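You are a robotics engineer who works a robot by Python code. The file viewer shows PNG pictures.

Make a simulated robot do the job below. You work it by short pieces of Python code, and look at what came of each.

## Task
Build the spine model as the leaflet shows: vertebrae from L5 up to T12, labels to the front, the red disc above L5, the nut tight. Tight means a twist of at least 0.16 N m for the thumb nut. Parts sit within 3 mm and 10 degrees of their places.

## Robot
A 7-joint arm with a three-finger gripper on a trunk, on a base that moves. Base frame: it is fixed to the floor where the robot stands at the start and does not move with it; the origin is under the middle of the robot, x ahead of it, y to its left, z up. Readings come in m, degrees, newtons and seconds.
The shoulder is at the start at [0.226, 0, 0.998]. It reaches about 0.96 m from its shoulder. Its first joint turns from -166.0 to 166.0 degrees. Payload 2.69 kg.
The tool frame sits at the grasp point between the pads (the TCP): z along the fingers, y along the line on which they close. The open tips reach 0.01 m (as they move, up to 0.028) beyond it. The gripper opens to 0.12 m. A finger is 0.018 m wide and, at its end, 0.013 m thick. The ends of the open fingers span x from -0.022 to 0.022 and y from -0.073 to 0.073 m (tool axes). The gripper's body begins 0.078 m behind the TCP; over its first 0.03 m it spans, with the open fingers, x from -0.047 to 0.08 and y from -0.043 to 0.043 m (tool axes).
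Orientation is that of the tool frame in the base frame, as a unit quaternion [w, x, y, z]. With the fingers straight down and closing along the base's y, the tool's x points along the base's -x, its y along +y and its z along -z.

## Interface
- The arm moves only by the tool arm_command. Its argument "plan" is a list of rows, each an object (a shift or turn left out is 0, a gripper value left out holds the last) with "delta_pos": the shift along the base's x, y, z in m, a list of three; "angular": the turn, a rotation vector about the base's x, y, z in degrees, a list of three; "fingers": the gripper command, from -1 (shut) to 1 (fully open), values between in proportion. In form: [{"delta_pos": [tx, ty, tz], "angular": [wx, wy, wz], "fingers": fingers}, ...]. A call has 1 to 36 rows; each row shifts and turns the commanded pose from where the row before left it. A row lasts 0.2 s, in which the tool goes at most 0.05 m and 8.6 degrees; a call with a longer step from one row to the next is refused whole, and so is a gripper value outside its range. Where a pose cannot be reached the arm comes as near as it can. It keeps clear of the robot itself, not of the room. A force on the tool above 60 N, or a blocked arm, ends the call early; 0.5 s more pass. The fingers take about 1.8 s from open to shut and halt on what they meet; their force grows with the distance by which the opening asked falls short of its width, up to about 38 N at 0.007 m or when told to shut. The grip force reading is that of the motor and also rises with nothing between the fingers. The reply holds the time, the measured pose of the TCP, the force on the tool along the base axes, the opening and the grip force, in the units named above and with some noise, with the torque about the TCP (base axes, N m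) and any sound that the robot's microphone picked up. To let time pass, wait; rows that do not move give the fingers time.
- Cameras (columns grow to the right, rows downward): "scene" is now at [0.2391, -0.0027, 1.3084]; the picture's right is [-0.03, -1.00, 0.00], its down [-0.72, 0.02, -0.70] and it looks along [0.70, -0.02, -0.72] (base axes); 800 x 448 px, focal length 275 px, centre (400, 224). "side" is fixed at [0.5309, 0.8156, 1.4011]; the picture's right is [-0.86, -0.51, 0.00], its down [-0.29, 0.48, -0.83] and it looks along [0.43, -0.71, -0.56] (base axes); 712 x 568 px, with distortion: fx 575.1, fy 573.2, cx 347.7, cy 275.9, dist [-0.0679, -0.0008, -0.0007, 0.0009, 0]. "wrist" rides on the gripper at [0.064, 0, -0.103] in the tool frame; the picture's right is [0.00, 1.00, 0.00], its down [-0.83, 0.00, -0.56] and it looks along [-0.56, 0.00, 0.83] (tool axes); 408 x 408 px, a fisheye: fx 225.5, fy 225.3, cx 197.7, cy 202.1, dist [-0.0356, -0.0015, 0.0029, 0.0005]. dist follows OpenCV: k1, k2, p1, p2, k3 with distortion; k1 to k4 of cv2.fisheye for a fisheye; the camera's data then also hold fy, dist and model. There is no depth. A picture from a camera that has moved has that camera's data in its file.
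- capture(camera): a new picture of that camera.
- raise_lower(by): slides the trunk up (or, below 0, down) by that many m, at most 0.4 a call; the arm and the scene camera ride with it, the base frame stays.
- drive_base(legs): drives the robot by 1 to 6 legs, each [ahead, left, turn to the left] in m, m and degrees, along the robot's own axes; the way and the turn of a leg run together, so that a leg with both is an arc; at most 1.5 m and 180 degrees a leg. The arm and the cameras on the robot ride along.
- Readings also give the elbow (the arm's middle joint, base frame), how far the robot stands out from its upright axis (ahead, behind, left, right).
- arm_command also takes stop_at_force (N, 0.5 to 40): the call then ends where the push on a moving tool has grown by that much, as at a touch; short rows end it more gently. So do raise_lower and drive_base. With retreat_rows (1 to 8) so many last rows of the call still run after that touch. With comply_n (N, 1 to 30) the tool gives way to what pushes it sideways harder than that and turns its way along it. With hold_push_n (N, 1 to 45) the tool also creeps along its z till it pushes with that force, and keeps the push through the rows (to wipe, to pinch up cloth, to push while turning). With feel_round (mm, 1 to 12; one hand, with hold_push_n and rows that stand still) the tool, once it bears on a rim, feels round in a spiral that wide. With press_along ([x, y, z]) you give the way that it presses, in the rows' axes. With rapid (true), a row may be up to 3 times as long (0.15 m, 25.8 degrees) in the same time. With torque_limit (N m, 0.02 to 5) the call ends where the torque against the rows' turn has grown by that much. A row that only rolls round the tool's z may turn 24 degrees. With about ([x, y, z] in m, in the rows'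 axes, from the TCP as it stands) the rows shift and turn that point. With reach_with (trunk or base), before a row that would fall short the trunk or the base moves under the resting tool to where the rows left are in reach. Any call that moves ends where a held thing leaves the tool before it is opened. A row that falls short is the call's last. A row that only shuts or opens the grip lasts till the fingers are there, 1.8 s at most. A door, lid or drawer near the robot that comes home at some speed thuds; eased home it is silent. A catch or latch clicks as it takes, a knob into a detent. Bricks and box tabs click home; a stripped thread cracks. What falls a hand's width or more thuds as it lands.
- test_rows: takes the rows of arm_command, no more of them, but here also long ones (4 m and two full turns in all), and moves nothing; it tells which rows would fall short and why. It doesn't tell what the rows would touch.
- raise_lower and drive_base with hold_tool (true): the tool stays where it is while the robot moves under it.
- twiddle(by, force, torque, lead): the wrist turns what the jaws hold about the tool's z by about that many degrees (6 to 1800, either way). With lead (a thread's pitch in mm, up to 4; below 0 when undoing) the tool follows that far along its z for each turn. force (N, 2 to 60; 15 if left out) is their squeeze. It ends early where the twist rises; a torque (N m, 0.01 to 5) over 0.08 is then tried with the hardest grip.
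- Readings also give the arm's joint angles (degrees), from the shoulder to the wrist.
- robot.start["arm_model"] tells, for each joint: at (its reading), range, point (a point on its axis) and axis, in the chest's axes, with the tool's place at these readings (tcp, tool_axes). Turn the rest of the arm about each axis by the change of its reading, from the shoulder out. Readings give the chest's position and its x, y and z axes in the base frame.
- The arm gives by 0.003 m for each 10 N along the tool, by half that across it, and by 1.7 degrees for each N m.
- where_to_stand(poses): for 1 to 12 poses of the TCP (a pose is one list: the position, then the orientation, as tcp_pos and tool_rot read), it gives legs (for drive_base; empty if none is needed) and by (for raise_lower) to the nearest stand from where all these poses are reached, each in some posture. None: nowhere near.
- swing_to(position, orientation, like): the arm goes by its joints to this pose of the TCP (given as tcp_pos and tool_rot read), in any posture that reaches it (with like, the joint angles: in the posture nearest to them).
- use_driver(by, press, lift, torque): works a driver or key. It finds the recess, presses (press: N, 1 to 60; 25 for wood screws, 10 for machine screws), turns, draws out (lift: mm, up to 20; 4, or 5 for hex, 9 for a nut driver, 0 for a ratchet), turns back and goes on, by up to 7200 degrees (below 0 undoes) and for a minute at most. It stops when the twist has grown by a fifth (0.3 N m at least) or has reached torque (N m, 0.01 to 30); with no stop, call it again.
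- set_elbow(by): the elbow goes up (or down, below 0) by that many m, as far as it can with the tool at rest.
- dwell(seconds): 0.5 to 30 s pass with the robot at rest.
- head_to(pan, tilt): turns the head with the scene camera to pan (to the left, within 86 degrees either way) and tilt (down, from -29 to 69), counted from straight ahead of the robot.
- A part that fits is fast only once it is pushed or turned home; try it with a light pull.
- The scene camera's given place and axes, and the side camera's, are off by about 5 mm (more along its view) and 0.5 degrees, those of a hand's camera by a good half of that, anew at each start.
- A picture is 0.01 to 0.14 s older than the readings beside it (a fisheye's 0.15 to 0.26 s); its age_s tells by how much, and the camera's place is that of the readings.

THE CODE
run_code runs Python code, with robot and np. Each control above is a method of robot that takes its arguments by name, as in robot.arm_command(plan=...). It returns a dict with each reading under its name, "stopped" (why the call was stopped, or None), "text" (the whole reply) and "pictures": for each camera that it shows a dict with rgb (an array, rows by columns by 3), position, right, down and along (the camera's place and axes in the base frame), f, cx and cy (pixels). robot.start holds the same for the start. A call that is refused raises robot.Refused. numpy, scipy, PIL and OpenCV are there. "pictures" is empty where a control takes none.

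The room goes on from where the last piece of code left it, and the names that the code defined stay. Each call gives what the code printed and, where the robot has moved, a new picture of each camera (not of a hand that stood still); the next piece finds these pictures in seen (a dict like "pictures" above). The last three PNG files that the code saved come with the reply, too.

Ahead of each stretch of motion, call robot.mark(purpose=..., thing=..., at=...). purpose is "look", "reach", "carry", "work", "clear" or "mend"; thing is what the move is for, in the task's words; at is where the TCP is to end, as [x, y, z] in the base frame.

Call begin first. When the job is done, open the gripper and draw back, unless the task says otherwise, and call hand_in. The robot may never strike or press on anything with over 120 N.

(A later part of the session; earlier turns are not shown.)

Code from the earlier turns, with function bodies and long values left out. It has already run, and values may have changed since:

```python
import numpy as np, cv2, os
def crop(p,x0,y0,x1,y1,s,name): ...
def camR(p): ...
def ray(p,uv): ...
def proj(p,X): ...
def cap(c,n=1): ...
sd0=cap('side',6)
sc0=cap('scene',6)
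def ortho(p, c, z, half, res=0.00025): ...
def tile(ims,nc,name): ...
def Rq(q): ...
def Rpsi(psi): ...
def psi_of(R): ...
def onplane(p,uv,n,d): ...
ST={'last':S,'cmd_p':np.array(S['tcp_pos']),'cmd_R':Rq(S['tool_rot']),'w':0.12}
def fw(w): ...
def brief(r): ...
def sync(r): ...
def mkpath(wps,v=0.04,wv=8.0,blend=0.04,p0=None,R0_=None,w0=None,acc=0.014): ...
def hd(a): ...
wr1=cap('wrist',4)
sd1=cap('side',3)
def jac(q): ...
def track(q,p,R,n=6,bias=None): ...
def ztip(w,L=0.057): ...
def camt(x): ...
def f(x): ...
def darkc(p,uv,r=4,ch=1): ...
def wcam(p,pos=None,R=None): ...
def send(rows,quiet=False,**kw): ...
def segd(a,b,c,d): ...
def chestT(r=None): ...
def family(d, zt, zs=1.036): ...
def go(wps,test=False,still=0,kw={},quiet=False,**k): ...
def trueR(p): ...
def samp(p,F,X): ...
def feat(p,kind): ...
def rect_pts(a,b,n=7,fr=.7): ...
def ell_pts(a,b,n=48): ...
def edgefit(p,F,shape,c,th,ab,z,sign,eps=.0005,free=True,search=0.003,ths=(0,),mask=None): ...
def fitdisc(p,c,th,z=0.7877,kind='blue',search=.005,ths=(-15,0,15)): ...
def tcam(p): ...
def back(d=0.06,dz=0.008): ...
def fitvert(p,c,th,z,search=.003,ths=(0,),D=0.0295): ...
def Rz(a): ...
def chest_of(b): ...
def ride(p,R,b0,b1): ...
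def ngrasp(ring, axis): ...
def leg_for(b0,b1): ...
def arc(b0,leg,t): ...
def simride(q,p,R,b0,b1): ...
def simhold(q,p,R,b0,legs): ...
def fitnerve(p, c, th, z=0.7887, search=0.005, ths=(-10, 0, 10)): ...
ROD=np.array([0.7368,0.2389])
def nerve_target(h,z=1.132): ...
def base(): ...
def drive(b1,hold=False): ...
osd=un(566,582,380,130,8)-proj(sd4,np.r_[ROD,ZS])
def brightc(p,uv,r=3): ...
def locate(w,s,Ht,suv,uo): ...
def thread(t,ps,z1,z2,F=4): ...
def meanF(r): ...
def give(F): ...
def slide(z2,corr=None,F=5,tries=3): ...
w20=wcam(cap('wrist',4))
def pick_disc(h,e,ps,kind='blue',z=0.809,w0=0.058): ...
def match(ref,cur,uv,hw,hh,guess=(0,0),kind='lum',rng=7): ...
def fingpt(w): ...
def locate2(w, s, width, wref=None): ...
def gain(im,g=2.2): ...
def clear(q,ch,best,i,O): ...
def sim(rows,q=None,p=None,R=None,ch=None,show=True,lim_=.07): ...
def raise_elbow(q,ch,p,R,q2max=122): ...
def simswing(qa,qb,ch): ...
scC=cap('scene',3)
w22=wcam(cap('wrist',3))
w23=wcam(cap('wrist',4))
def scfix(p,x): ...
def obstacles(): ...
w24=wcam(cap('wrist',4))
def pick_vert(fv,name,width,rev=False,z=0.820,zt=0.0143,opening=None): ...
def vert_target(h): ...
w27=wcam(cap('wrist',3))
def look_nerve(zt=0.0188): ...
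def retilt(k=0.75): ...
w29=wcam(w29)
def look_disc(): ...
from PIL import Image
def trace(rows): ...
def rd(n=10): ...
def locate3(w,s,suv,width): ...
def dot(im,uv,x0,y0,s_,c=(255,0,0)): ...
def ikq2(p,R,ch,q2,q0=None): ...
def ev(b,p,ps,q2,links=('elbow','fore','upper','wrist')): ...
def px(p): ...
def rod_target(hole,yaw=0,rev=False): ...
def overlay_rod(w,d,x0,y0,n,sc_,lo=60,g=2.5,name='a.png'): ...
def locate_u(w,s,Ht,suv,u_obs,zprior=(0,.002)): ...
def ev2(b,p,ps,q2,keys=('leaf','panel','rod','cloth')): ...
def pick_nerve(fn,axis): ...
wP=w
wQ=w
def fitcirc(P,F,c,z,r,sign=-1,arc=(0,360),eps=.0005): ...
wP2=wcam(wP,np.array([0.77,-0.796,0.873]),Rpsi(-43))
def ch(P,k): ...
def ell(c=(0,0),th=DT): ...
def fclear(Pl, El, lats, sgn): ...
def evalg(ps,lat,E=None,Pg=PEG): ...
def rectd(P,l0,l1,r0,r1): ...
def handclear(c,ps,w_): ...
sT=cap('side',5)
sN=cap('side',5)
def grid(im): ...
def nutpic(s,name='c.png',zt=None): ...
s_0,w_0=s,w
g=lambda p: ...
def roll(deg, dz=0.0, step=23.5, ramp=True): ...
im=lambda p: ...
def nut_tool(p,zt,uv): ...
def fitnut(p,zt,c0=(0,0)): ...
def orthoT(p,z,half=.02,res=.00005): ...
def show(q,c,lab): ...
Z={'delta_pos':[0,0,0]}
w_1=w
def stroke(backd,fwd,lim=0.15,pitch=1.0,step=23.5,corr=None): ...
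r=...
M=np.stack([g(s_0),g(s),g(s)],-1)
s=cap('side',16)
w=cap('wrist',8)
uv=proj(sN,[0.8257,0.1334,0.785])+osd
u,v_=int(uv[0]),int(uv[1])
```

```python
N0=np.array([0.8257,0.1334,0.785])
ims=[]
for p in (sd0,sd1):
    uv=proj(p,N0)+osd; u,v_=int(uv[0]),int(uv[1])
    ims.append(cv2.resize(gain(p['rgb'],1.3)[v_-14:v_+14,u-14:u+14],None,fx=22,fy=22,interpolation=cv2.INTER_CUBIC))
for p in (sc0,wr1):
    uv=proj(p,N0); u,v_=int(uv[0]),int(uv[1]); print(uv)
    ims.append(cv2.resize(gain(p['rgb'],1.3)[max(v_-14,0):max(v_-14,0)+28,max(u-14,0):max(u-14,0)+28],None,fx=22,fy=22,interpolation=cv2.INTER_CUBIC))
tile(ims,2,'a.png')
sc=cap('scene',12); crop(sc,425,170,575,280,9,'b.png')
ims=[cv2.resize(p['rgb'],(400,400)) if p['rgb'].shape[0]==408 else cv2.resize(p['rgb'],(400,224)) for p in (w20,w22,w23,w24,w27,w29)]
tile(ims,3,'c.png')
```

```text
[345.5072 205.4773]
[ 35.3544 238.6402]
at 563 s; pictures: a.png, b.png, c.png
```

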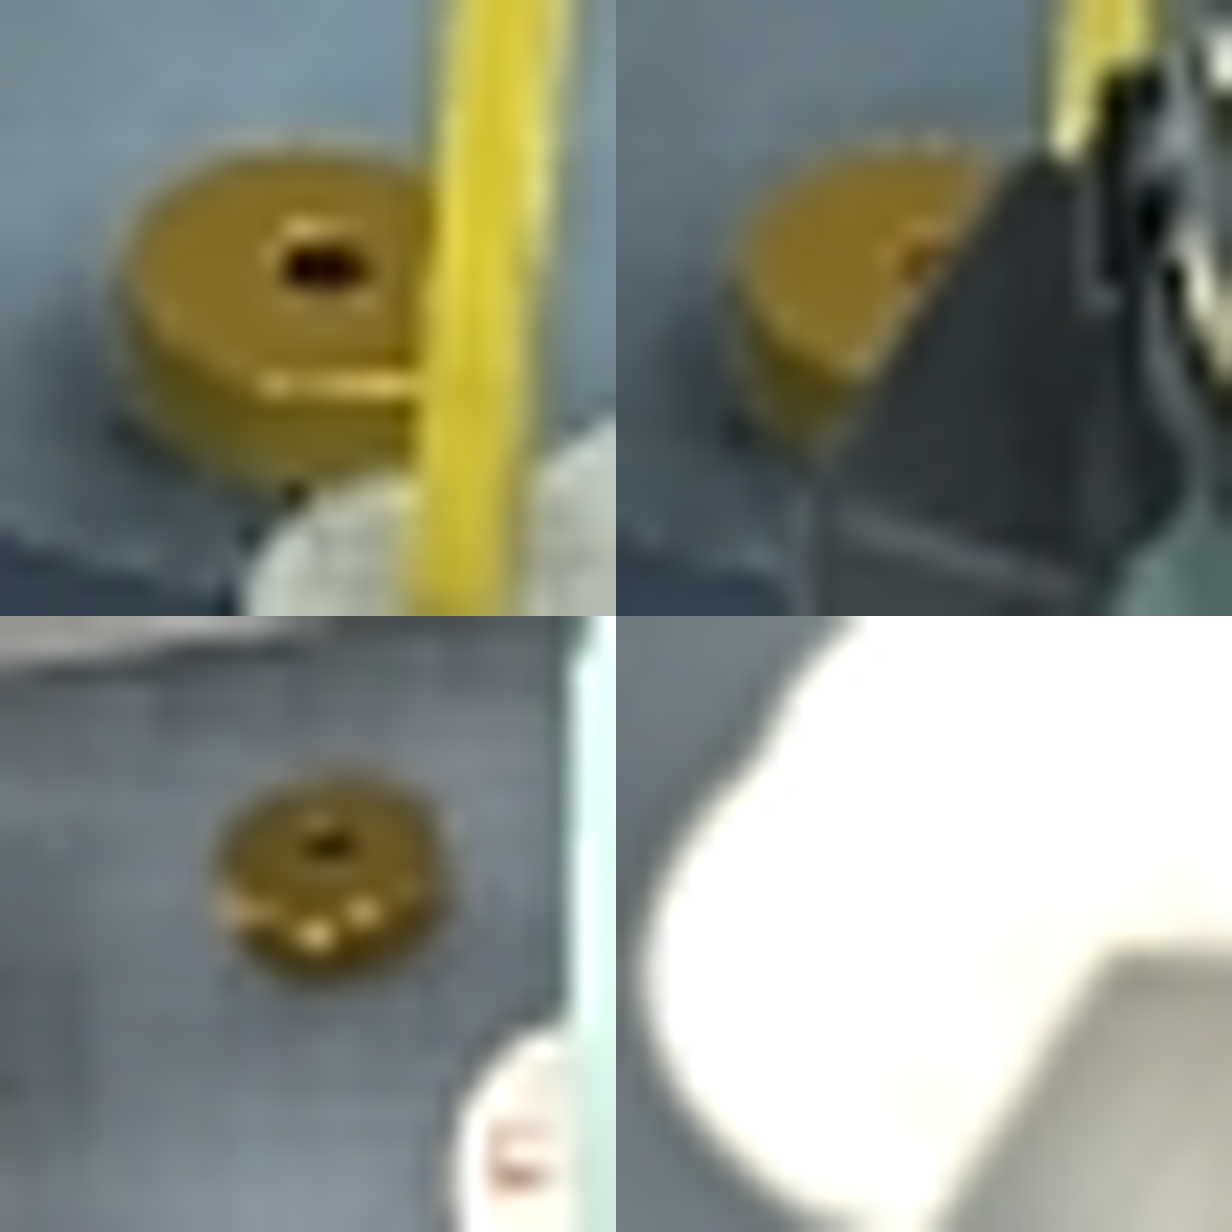

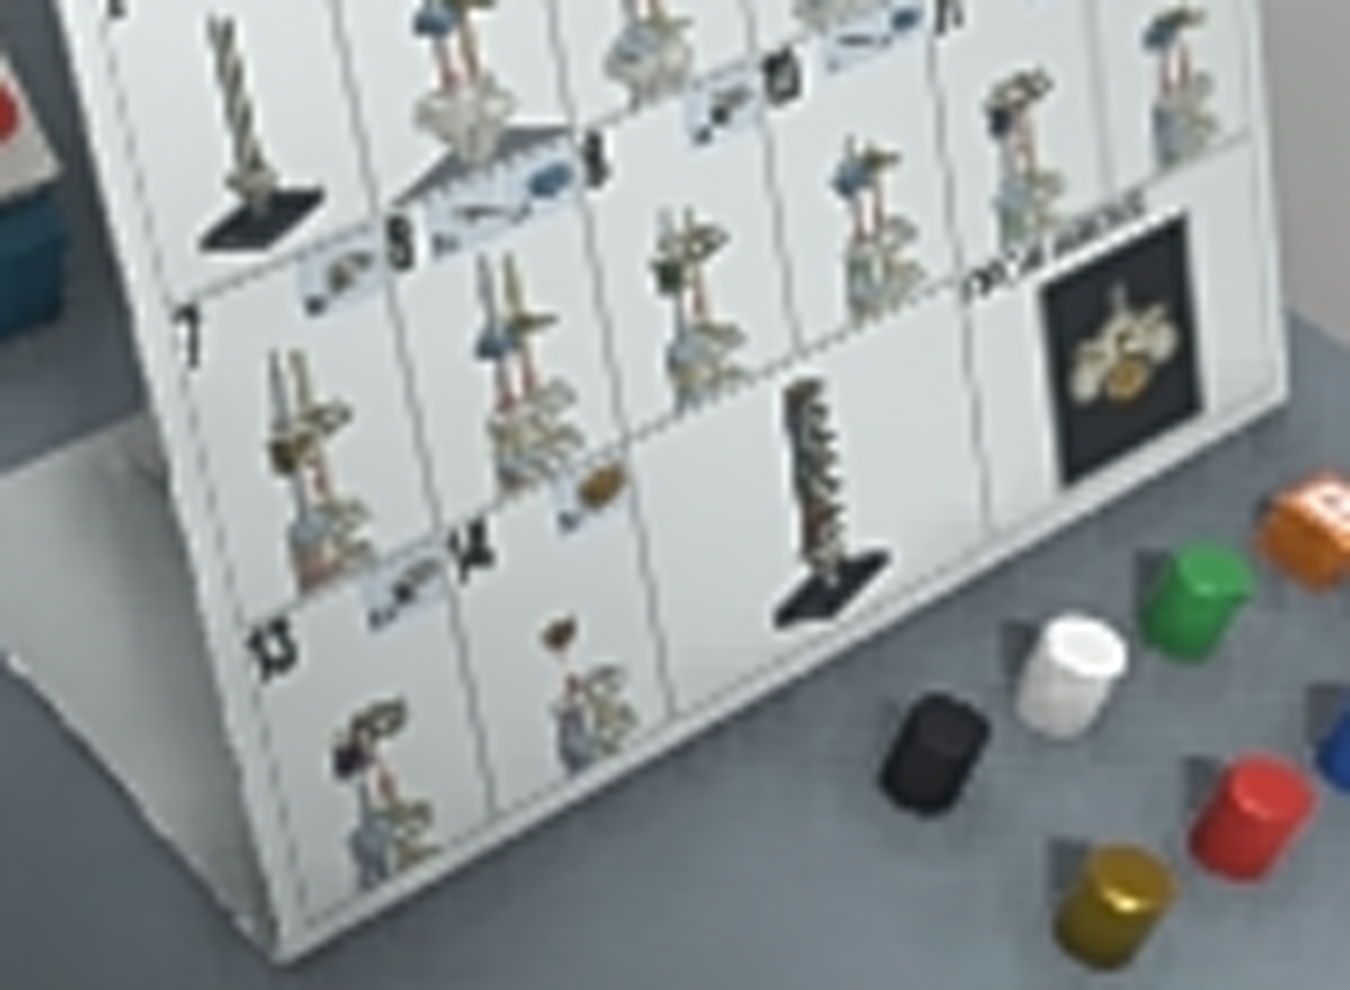

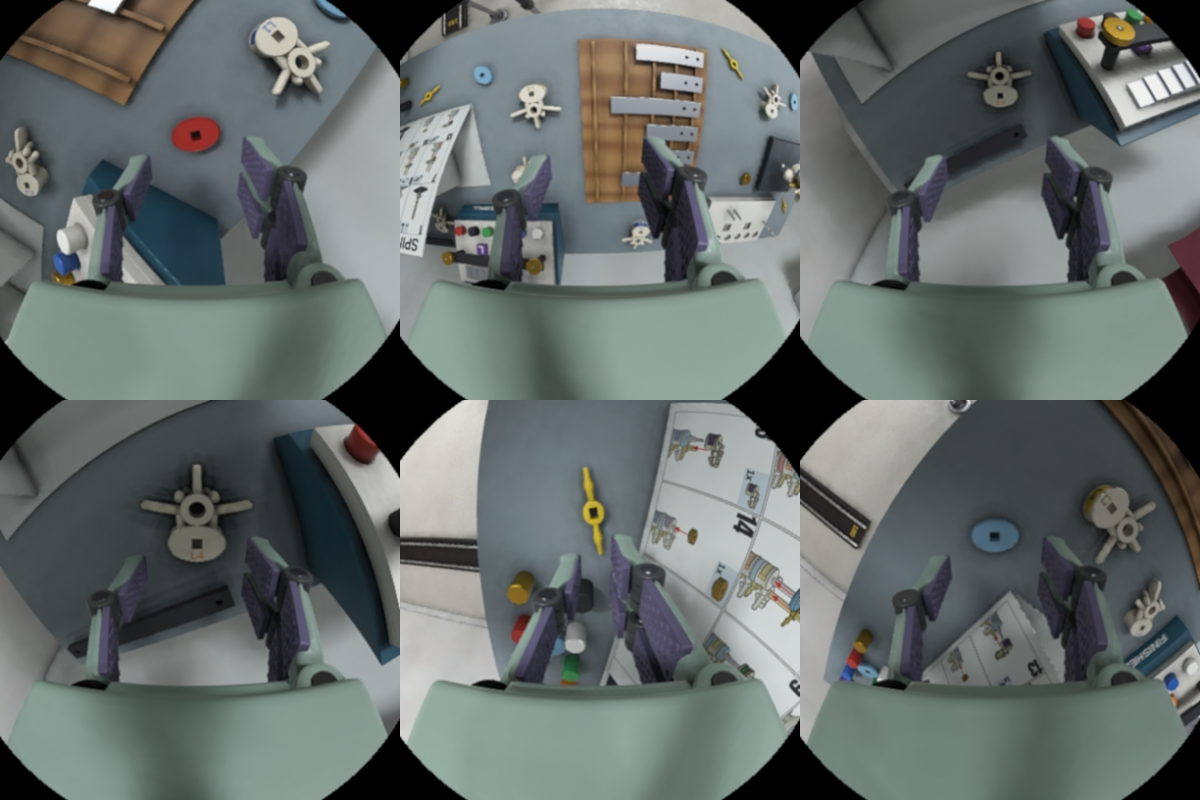

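```python
ims=[cv2.resize(np.rot90(gain(p['rgb'],1.25),1).copy(),None,fx=2,fy=2,interpolation=cv2.INTER_CUBIC) for p in (w27,wP,wQ,wP2)]
tile(ims,2,'a.png')
a=np.rot90(gain(w27['rgb'],1.25)[90:215,240:340],1).copy(); Image.fromarray(cv2.resize(a,None,fx=10,fy=10,interpolation=cv2.INTER_CUBIC)).save('b.png')
Image.fromarray(cv2.resize(scC['rgb'],None,fx=2,fy=2,interpolation=cv2.INTER_CUBIC)).save('c.png')
```

```text
at 563 s; pictures: a.png, b.png, c.png
```

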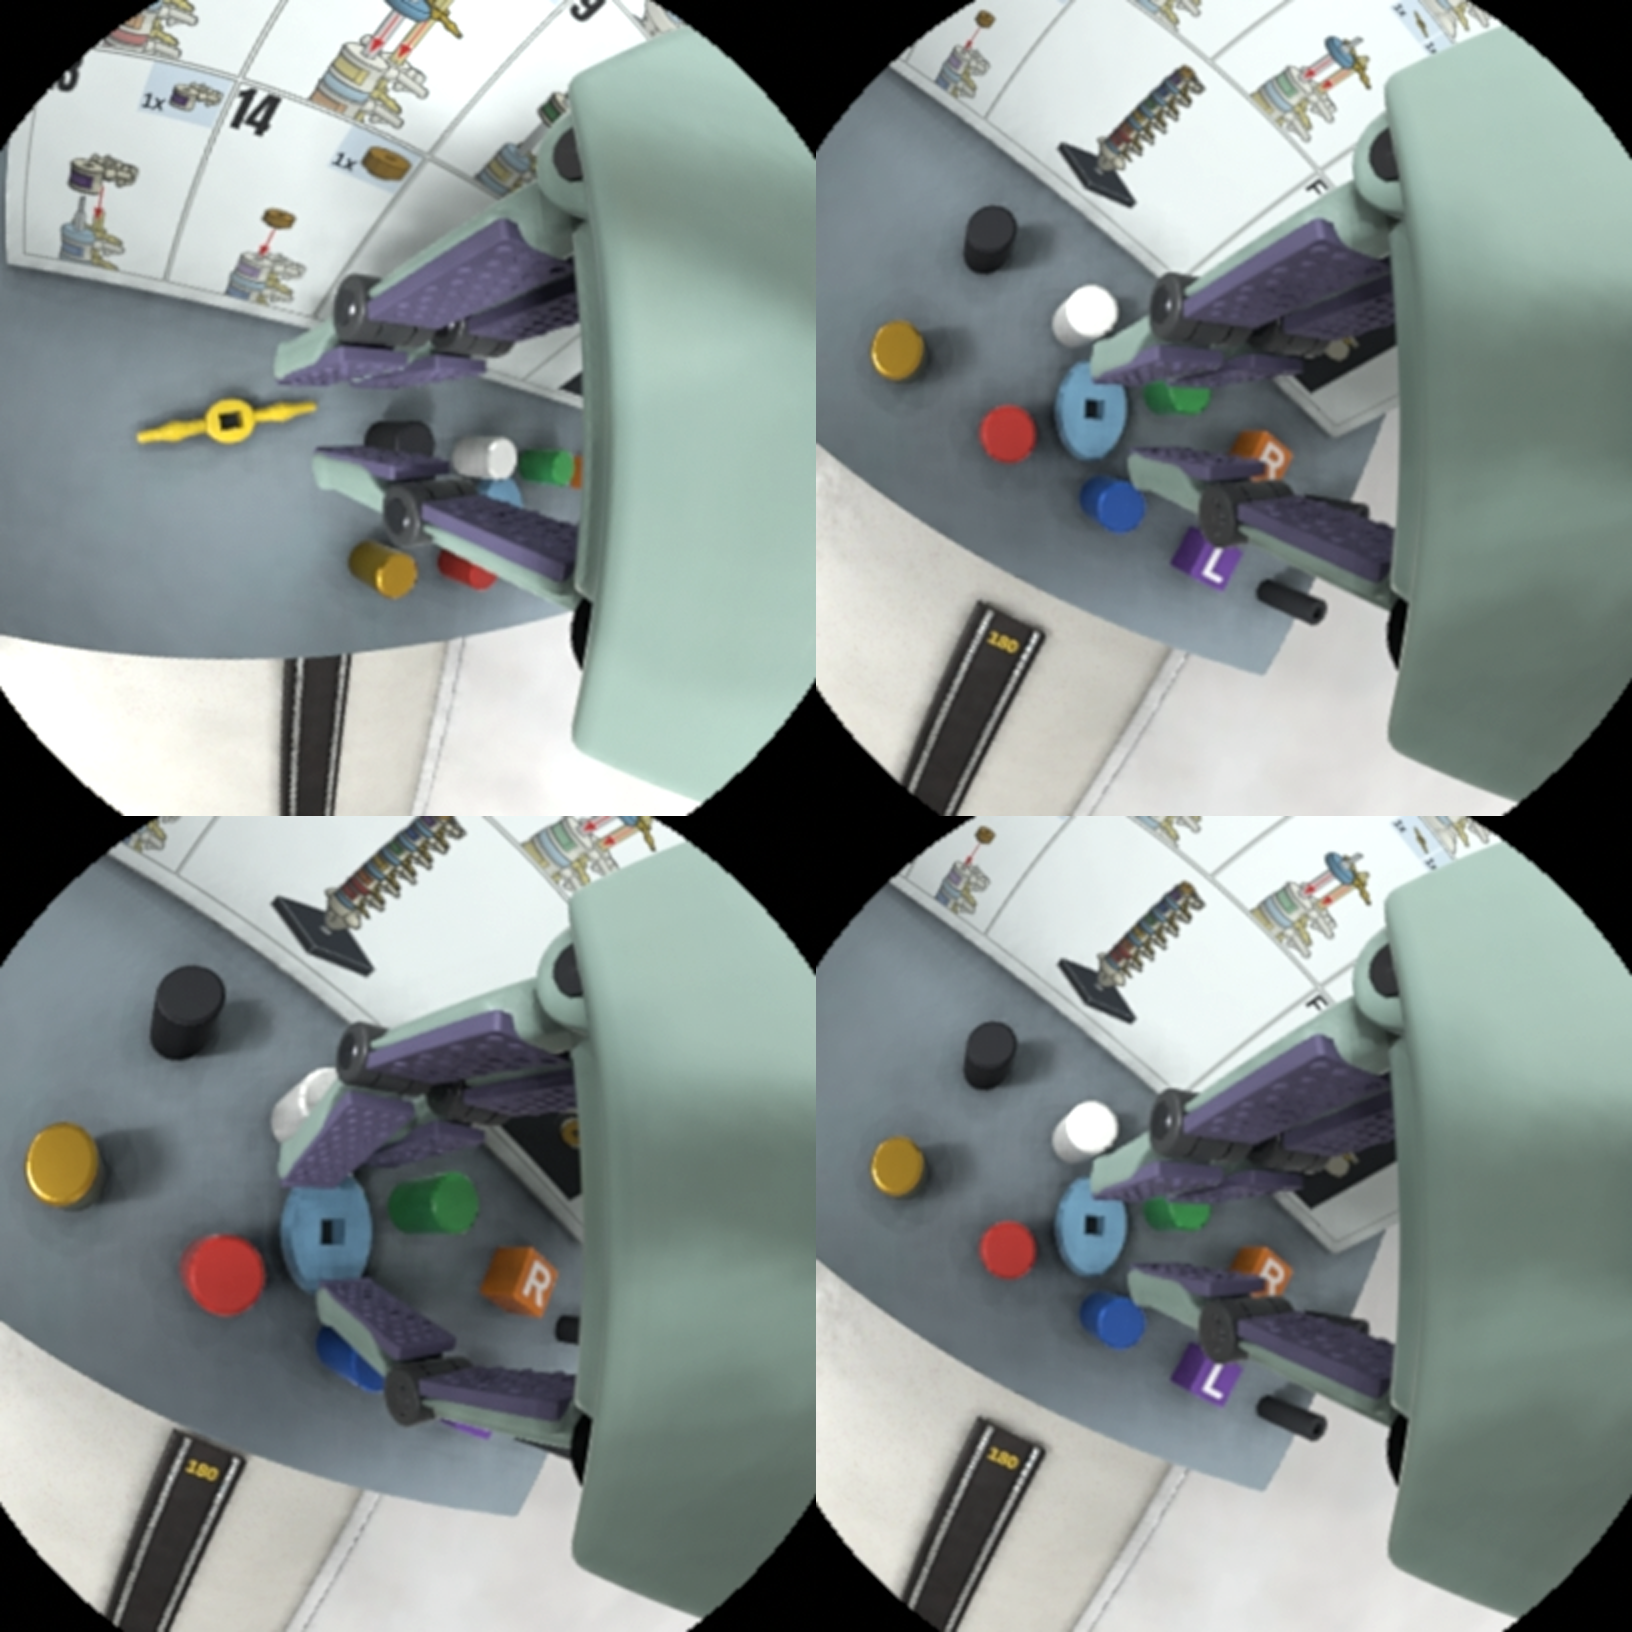

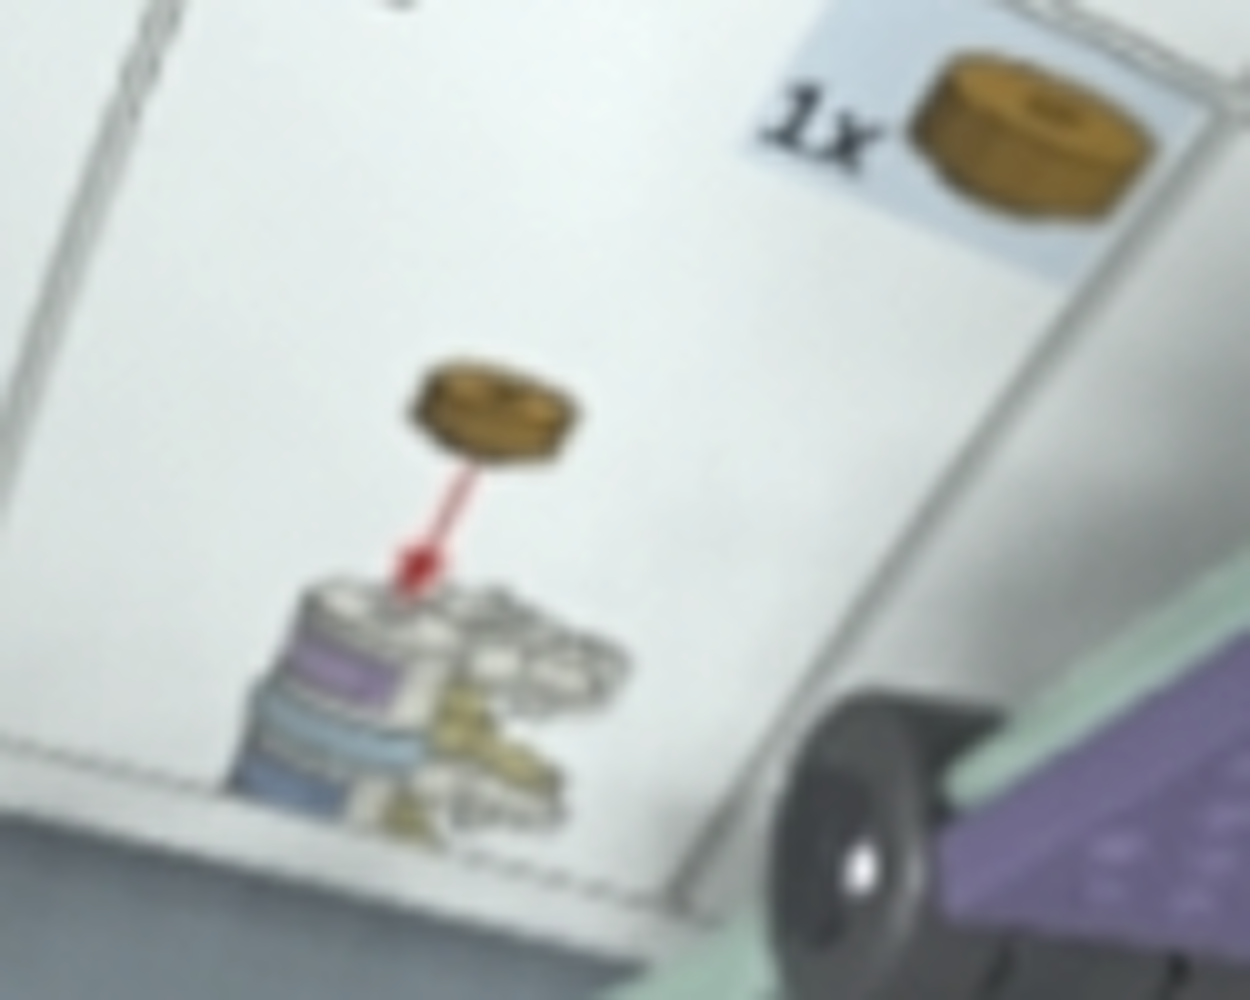

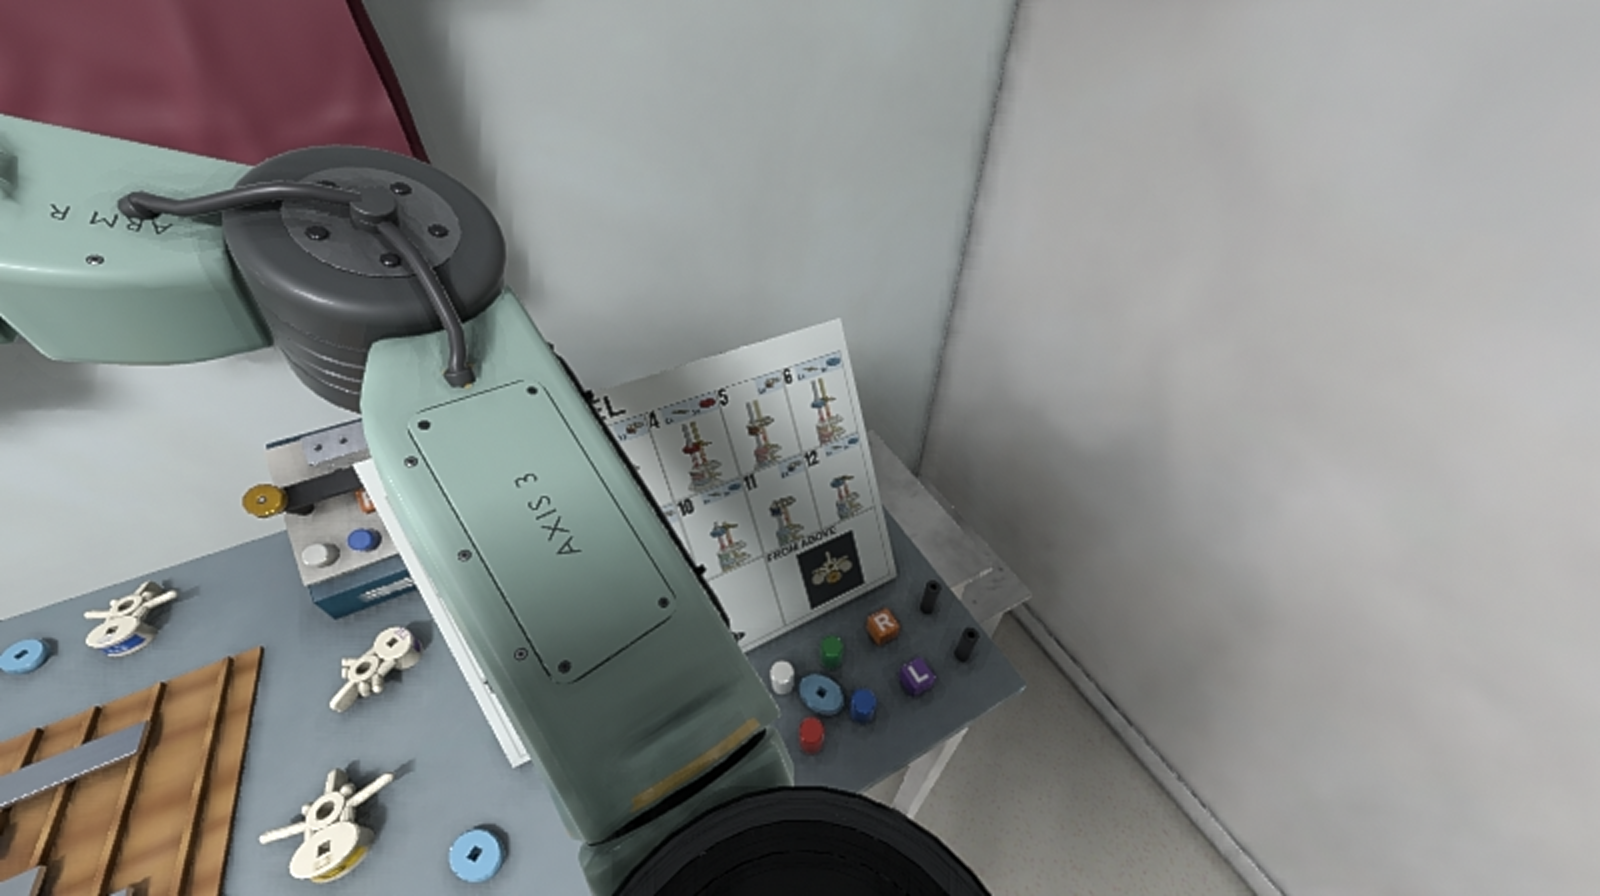

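```python
ST['cmd_R']=Rpsi(-111.2)
robot.mark(purpose='work',thing='thumb nut',at=[0.7369,0.2403,1.119])
r=send([dict(angular=[0,0,-1.0],fingers=-1.0),dict(angular=[0,0,-1.0]),dict(angular=[0,0,-1.0]),Z,Z])
```

```text
t 564.3 tcp [0.7357, 0.2419, 1.1154] psi -113.51 tilt [0. 0.] F [-2.0, -1.1, -7.7] M [0.04, 0.01, 0.22] w 0.0283 gf 35.7 stopped None
   q [-36.9, 122.1, -86.9, 62.3, -62.0, 106.7, 24.7] elbow [0.7114, -0.0966, 1.233] base [0.2283, -0.2052, -13.2] chestz 1.0398
    ['mean force: [-1.75, -1.15, -7.74]', "joints allow a turn about the tool's z of: [140.0, -200.0]"]
   cmd [0.7369 0.2403 1.1191] -114.20 read-cmd [-1.2  1.6 -3.7]
at 564 s; pictures: scene, wrist, side
```

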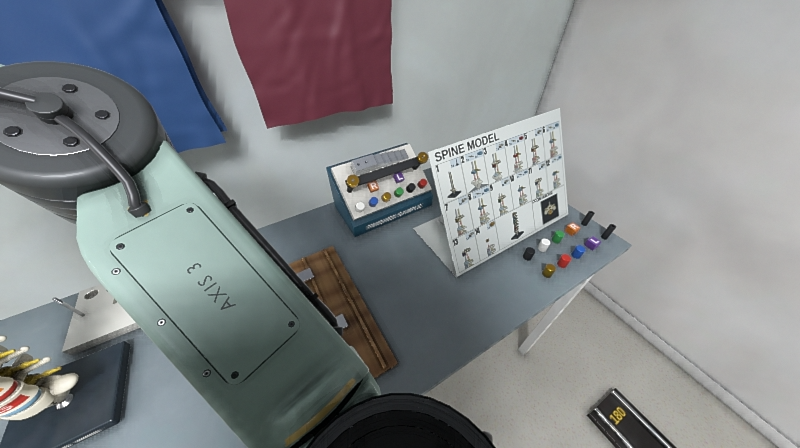

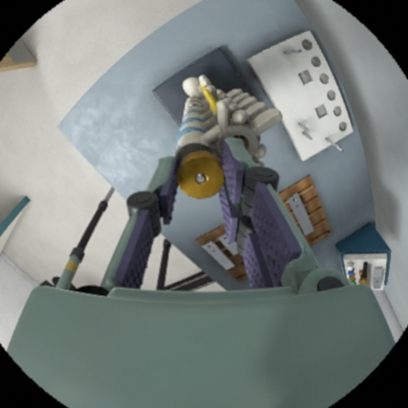

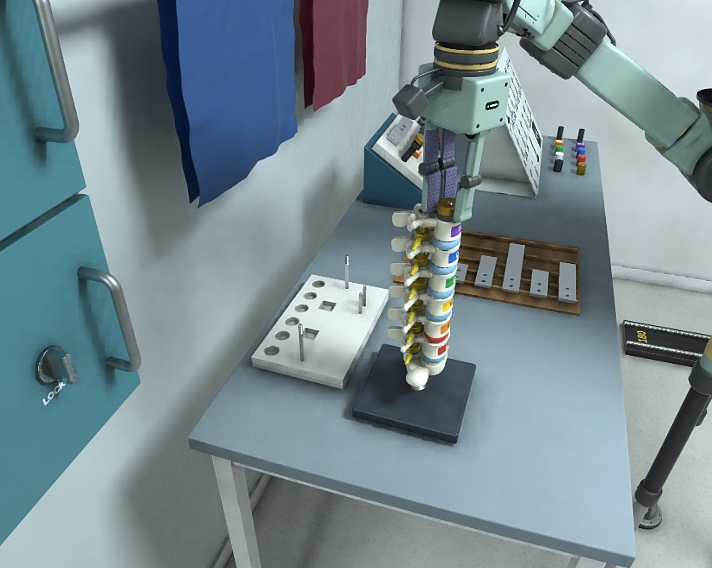

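```python
w_2=cap('wrist',8); s_2=cap('side',10)
r=send([dict(delta_pos=[-.0001,-.0001,-.001],angular=[0,0,-.4]),dict(delta_pos=[-.0001,-.0001,-.001],angular=[0,0,-.4]),Z,Z])
Ms=[r['moment']]
for i in range(3): q=robot.dwell(seconds=0.5); Ms.append(q['moment'])
print(Ms,q['text'].split('\n')[-3:],meanF(q))
w=cap('wrist',8); s=cap('side',10)
tile([grid(gain(orthoT(w_2,.0193),1.3)),grid(gain(orthoT(w,.0193),1.3))],2,'a.png')
M=np.stack([g(s_0),g(s),g(s)],-1); crop(M,340,170,500,450,3,'b.png')
```

```text
t 565.2 tcp [0.7354, 0.2418, 1.1153] psi -114.08 tilt [0. 0.] F [-3.0, -2.4, -1.6] M [-0.05, -0.04, 0.22] w 0.0283 gf 35.7 stopped None
   q [-36.9, 122.1, -87.0, 62.3, -61.9, 106.7, 25.4] elbow [0.7136, -0.0977, 1.2305] base [0.2283, -0.2052, -13.2] chestz 1.0398
    ['mean force: [-2.25, -1.36, -1.22]', "joints allow a turn about the tool's z of: [140.0, -200.0]"]
   cmd [0.7367 0.2401 1.1171] -115.00 read-cmd [-1.3  1.7 -1.8]
[[-0.05, -0.04, 0.22], [-0.04, -0.03, 0.17], [-0.01, -0.02, 0.23], [-0.02, -0.03, 0.21]] ['chest position: [0.3512, -0.2314, 1.0398]', 'chest axes: [[0.974, -0.2264, -0.0001], [0.2264, 0.974, -0.0003], [0.0002, 0.0002, 1.0]]', 'head pan, tilt: [-4.9, 44.9]'] [-2.06 -1.52 -1.67]
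at 567 s; pictures: scene, wrist, side, a.png, b.png
```

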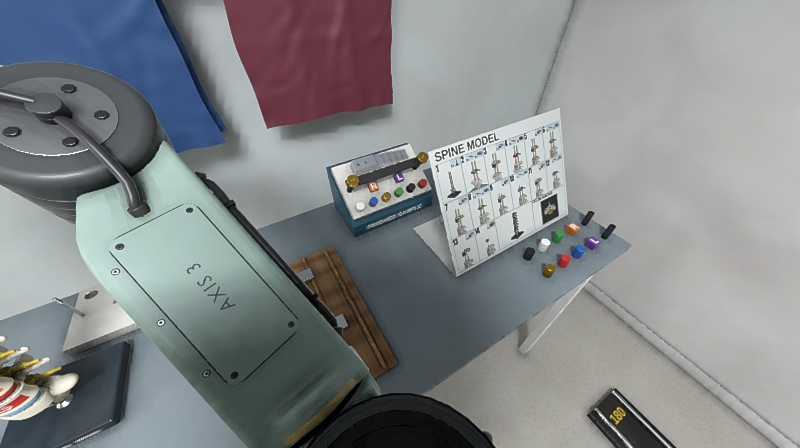

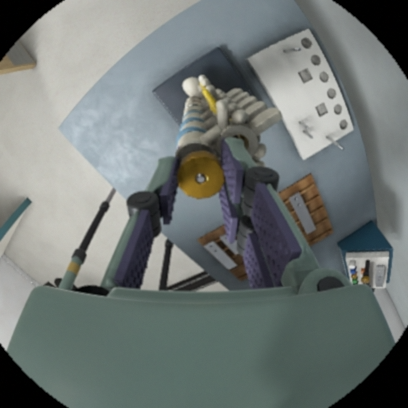

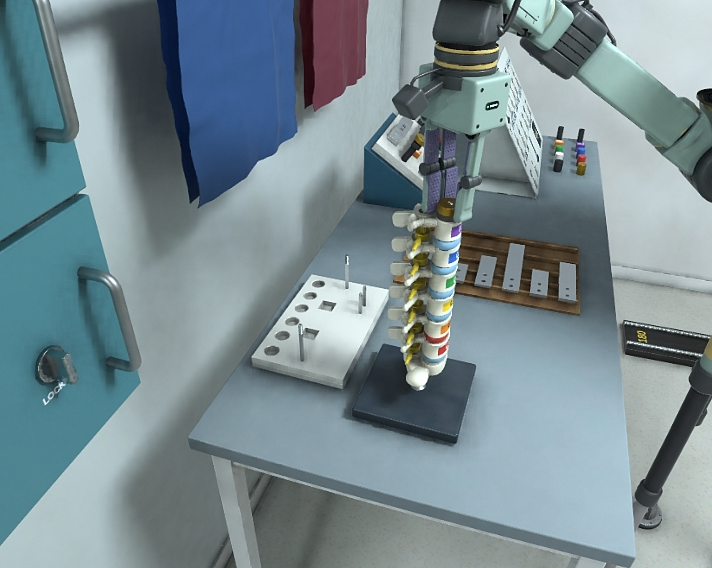

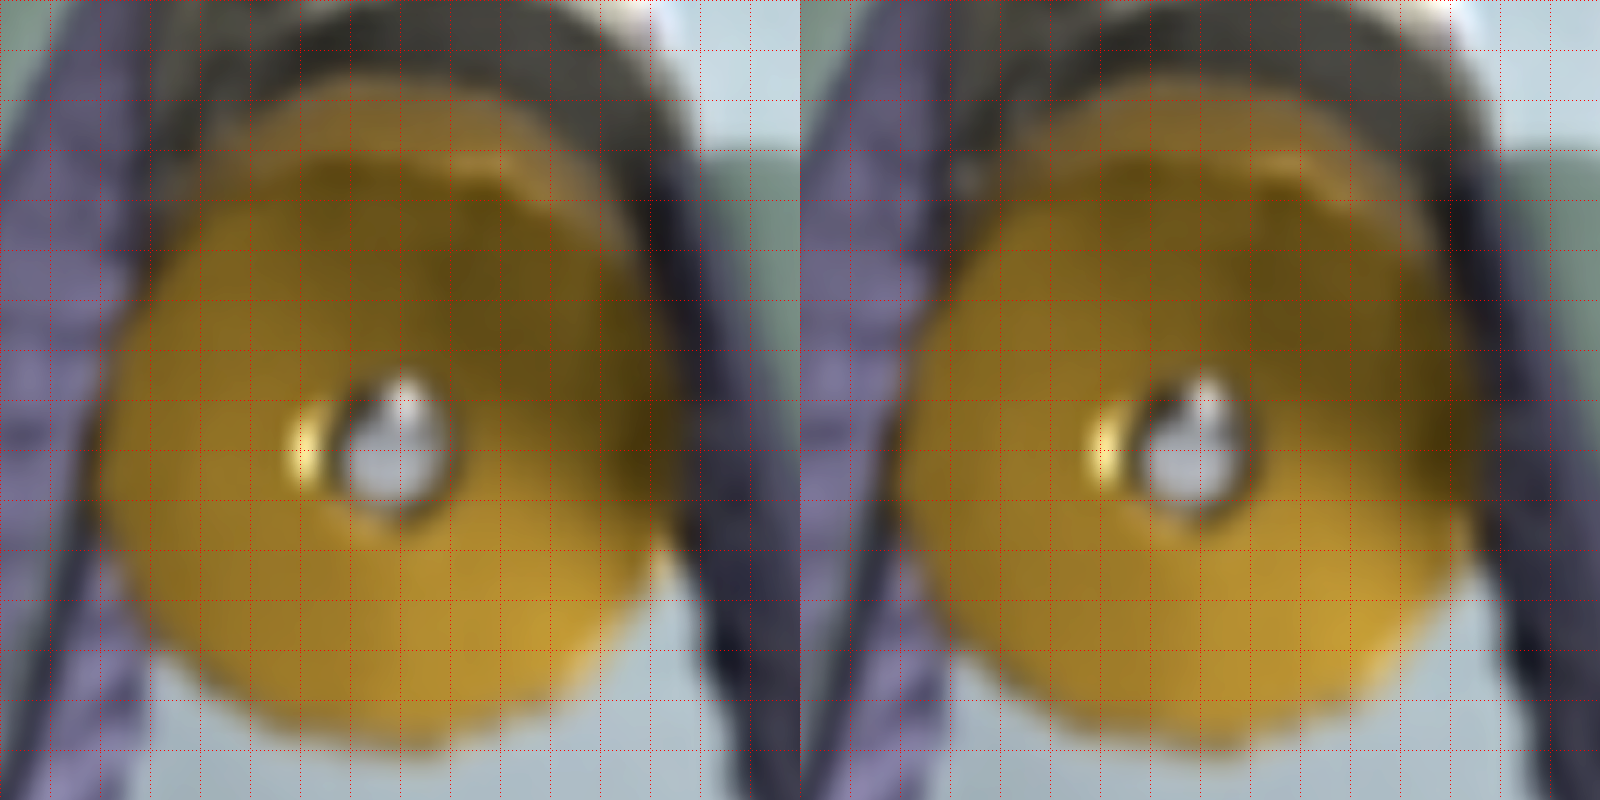

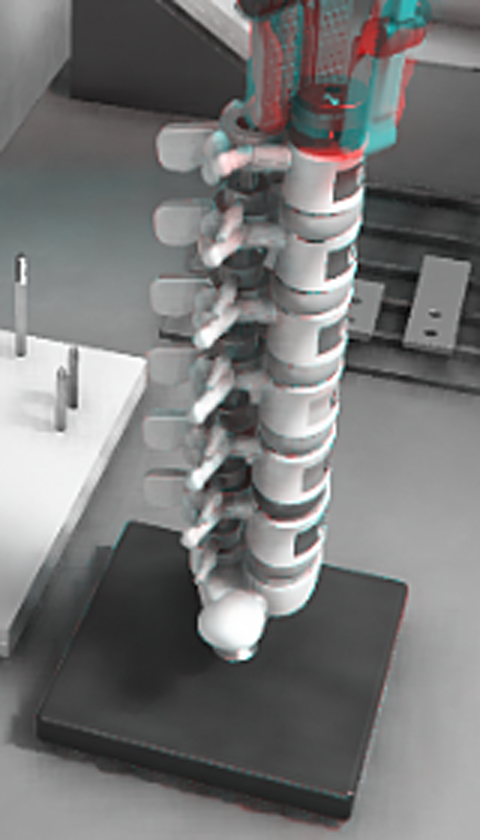

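```python
s=cap('side',20)
# stand's turn: register the base plate between pictures, seen from above
def top(p): 
    q=dict(p); q['rgb']=p['rgbf'].astype(np.float32); return ortho(q,ROD+[0.01,0.0],0.795,0.11,res=0.0005).mean(-1)
A=top(s_0);B=top(s); msk=np.zeros(A.shape,np.uint8); msk[30:410,20:260]=1
for nm,P_ in (('s_2',s_2),('now',s)):
    Wm=np.eye(2,3,dtype=np.float32); cc,Wm=cv2.findTransformECC(A.astype(np.float32),top(P_).astype(np.float32),Wm,cv2.MOTION_EUCLIDEAN,(3,200,1e-7),msk,3)
    print(nm,cc,np.degrees(np.arctan2(Wm[1,0],Wm[0,0])),(Wm@[220,220,1]-220)*.5)
# vertical section through the rod, square to the side camera
v=np.r_[ROD-np.array(s['position'][:2]),0]; v/=np.linalg.norm(v); e=np.array([v[1],-v[0],0])
def sect(p,off,z0,z1,res=.0002,half=.05):
    zs=np.arange(z1,z0,-res); us=np.arange(-half,half,res)
    X=np.r_[ROD,0]-v*off+us[None,:,None]*e+zs[:,None,None]*np.array([0,0,1])
    uv=(proj(p,X.reshape(-1,3))+osd).astype(np.float32).reshape(len(zs),len(us),2)
    im=cv2.remap(p['rgb'],uv[...,0],uv[...,1],cv2.INTER_CUBIC)
    for z in np.arange(np.ceil(z0*100)/100,z1,.01):
        y=int(round((z1-z)/res)); im[y,::5]=(255,0,0); cv2.putText(im,'%d'%round(z*1000),(2,y-2),0,.45,(255,255,0),1)
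    return im
tile([sect(s,.0215,.965,1.115),sect(s,.024,.815,.965)],2,'a.png')
```

```text
s_2 0.998460706804088 0.13818894 [-0.282  0.16 ]
now 0.997890328483719 0.18824913 [-0.4136  0.2586]
at 567 s; pictures: a.png
```

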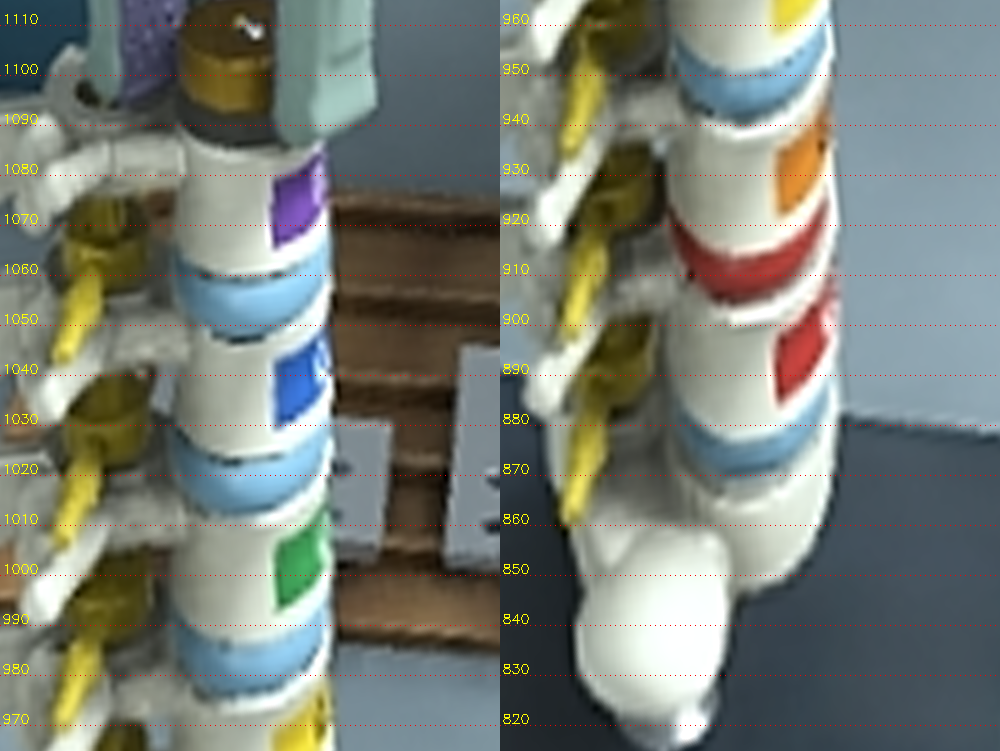

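```python
s_3=s; w_3=w
rows=[dict(angular=[0,0,-1.25]) for i in range(12)]
for x in rows[:3]: x['delta_pos']=[-.0001,-.00007,-.0002]
r=send(rows+[Z],torque_limit=0.07)
Ms=[r['moment']]
for i in range(2): q=robot.dwell(seconds=0.5); Ms.append(q['moment'])
print(Ms,meanF(q),psi_of(Rq(q['tool_rot'])))
w=cap('wrist',8); s=cap('side',12)
tile([grid(gain(orthoT(w_3,.0193),1.3)),grid(gain(orthoT(w,.0193),1.3))],2,'a.png')
Wm=np.eye(2,3,dtype=np.float32); cc,Wm=cv2.findTransformECC(A.astype(np.float32),top(s).astype(np.float32),Wm,cv2.MOTION_EUCLIDEAN,(3,200,1e-7),msk,3)
print(cc,np.degrees(np.arctan2(Wm[1,0],Wm[0,0])),(Wm@[220,220,1]-220)*.5)
```

```text
t 568.5 tcp [0.7353, 0.2417, 1.1152] psi -118.25 tilt [0.02 0.41] F [0.0, 0.0, -0.3] M [-0.01, -0.03, -0.03] w 0.0283 gf 35.9 stopped stopped in row 4: the torque grew by the amount asked; the commanded pose is now the measured one
   q [-36.6, 122.4, -87.2, 62.8, -61.5, 106.0, 29.6] elbow [0.7097, -0.1019, 1.2333] base [0.2283, -0.2052, -13.2] chestz 1.0399
    ["joints allow a turn about the tool's z of: [140.0, -200.0]", 'stopped in row 4: the torque grew by the amount asked; the commanded pose is now the measured one']
   cmd [0.7366 0.2401 1.117 ] -116.25 read-cmd [-1.3  1.6 -1.8]
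[[-0.01, -0.03, -0.03], [0.07, 0.0, -0.06], [-0.01, 0.01, -0.09]] [-0.29  0.43 -0.11] -118.24999480704298
0.9978474974462233 0.19158815 [-0.4169  0.2643]
at 570 s; pictures: scene, wrist, side, a.png
```

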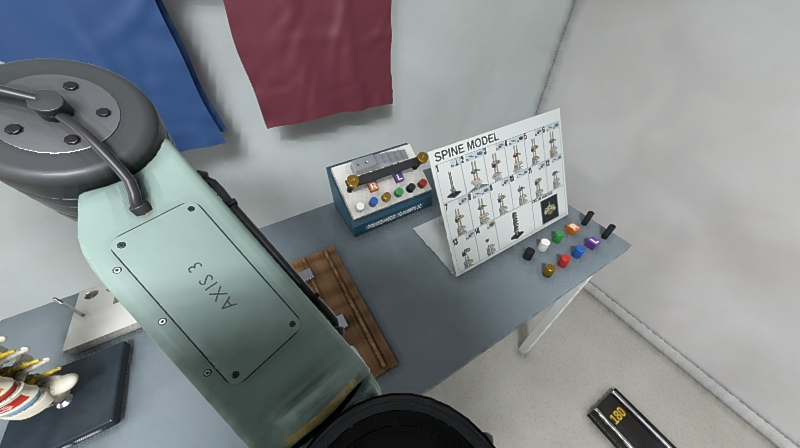

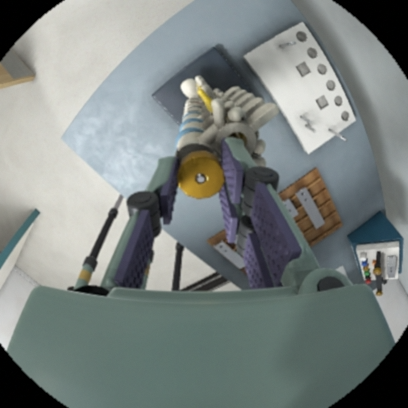

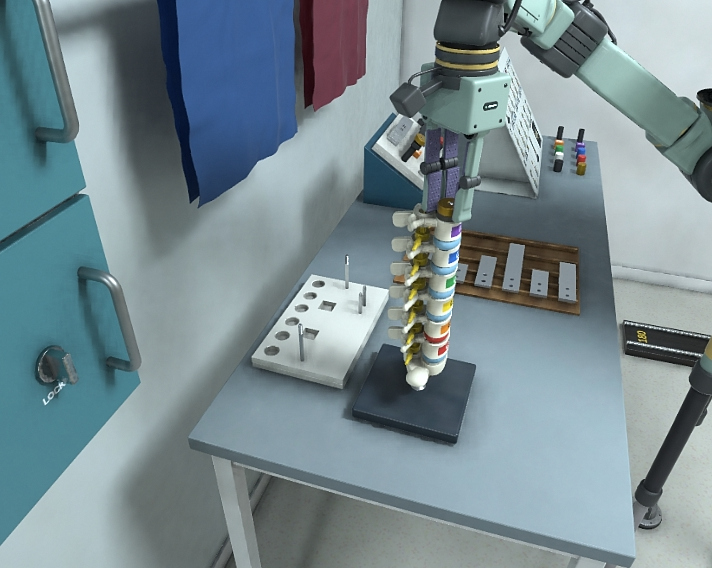

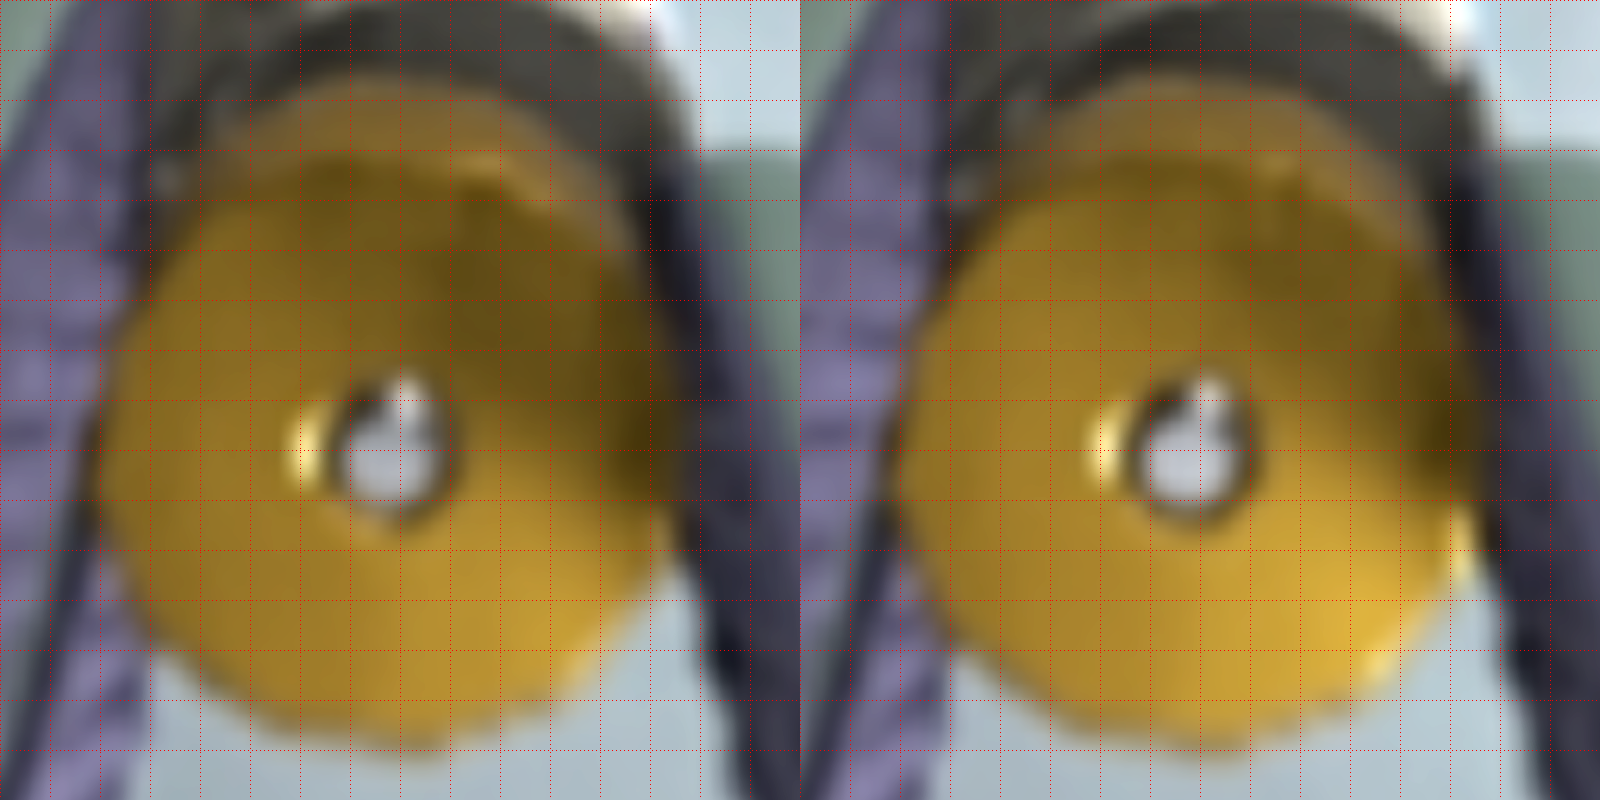

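```python
def rays(p,uv):
    q=dict(p); return np.array([ray(q,u)@camR(q) for u in uv])
def rect(p,uv4,XY4,size,sc_=1):
    R_=rays(p,uv4); m=R_.mean(0); m/=np.linalg.norm(m); a=np.cross([0,1,0],m); a/=np.linalg.norm(a); b=np.cross(m,a); B=np.c_[a,b,m]
    c=R_@B; H,_=cv2.findHomography(np.array(XY4,float),c[:,:2]/c[:,2:])
    gx,gy=np.meshgrid(np.arange(size[0]),np.arange(size[1])); P=np.c_[gx.ravel(),gy.ravel(),np.ones(gx.size)]@H.T
    P=P/P[:,2:]; X=(P@B.T)@camR(p).T+p['position']
    uv=proj(p,X).astype(np.float32).reshape(size[1],size[0],2)
    return cv2.remap(gain(p['rgb'],1.25),uv[...,0],uv[...,1],cv2.INTER_LANCZOS4)
un=lambda X,Y:(407-((Y+.5)/2-.5),(X+.5)/2-.5)   # from the turned, doubled picture
im=rect(w27,[un(237,79),un(428,157),un(316,316),un(166,279)],[(600,30),(1150,30),(1150,830),(600,830)],(1250,880))
for y in range(0,880,50): im[y,::6]=(255,0,0)
Image.fromarray(im).save('a.png')
a=np.rot90(gain(wP['rgb'],1.25)[110:205,295:385],1).copy(); Image.fromarray(cv2.resize(a,None,fx=12,fy=12,interpolation=cv2.INTER_LANCZOS4)).save('b.png')
```

```text
at 570 s; pictures: a.png, b.png
```

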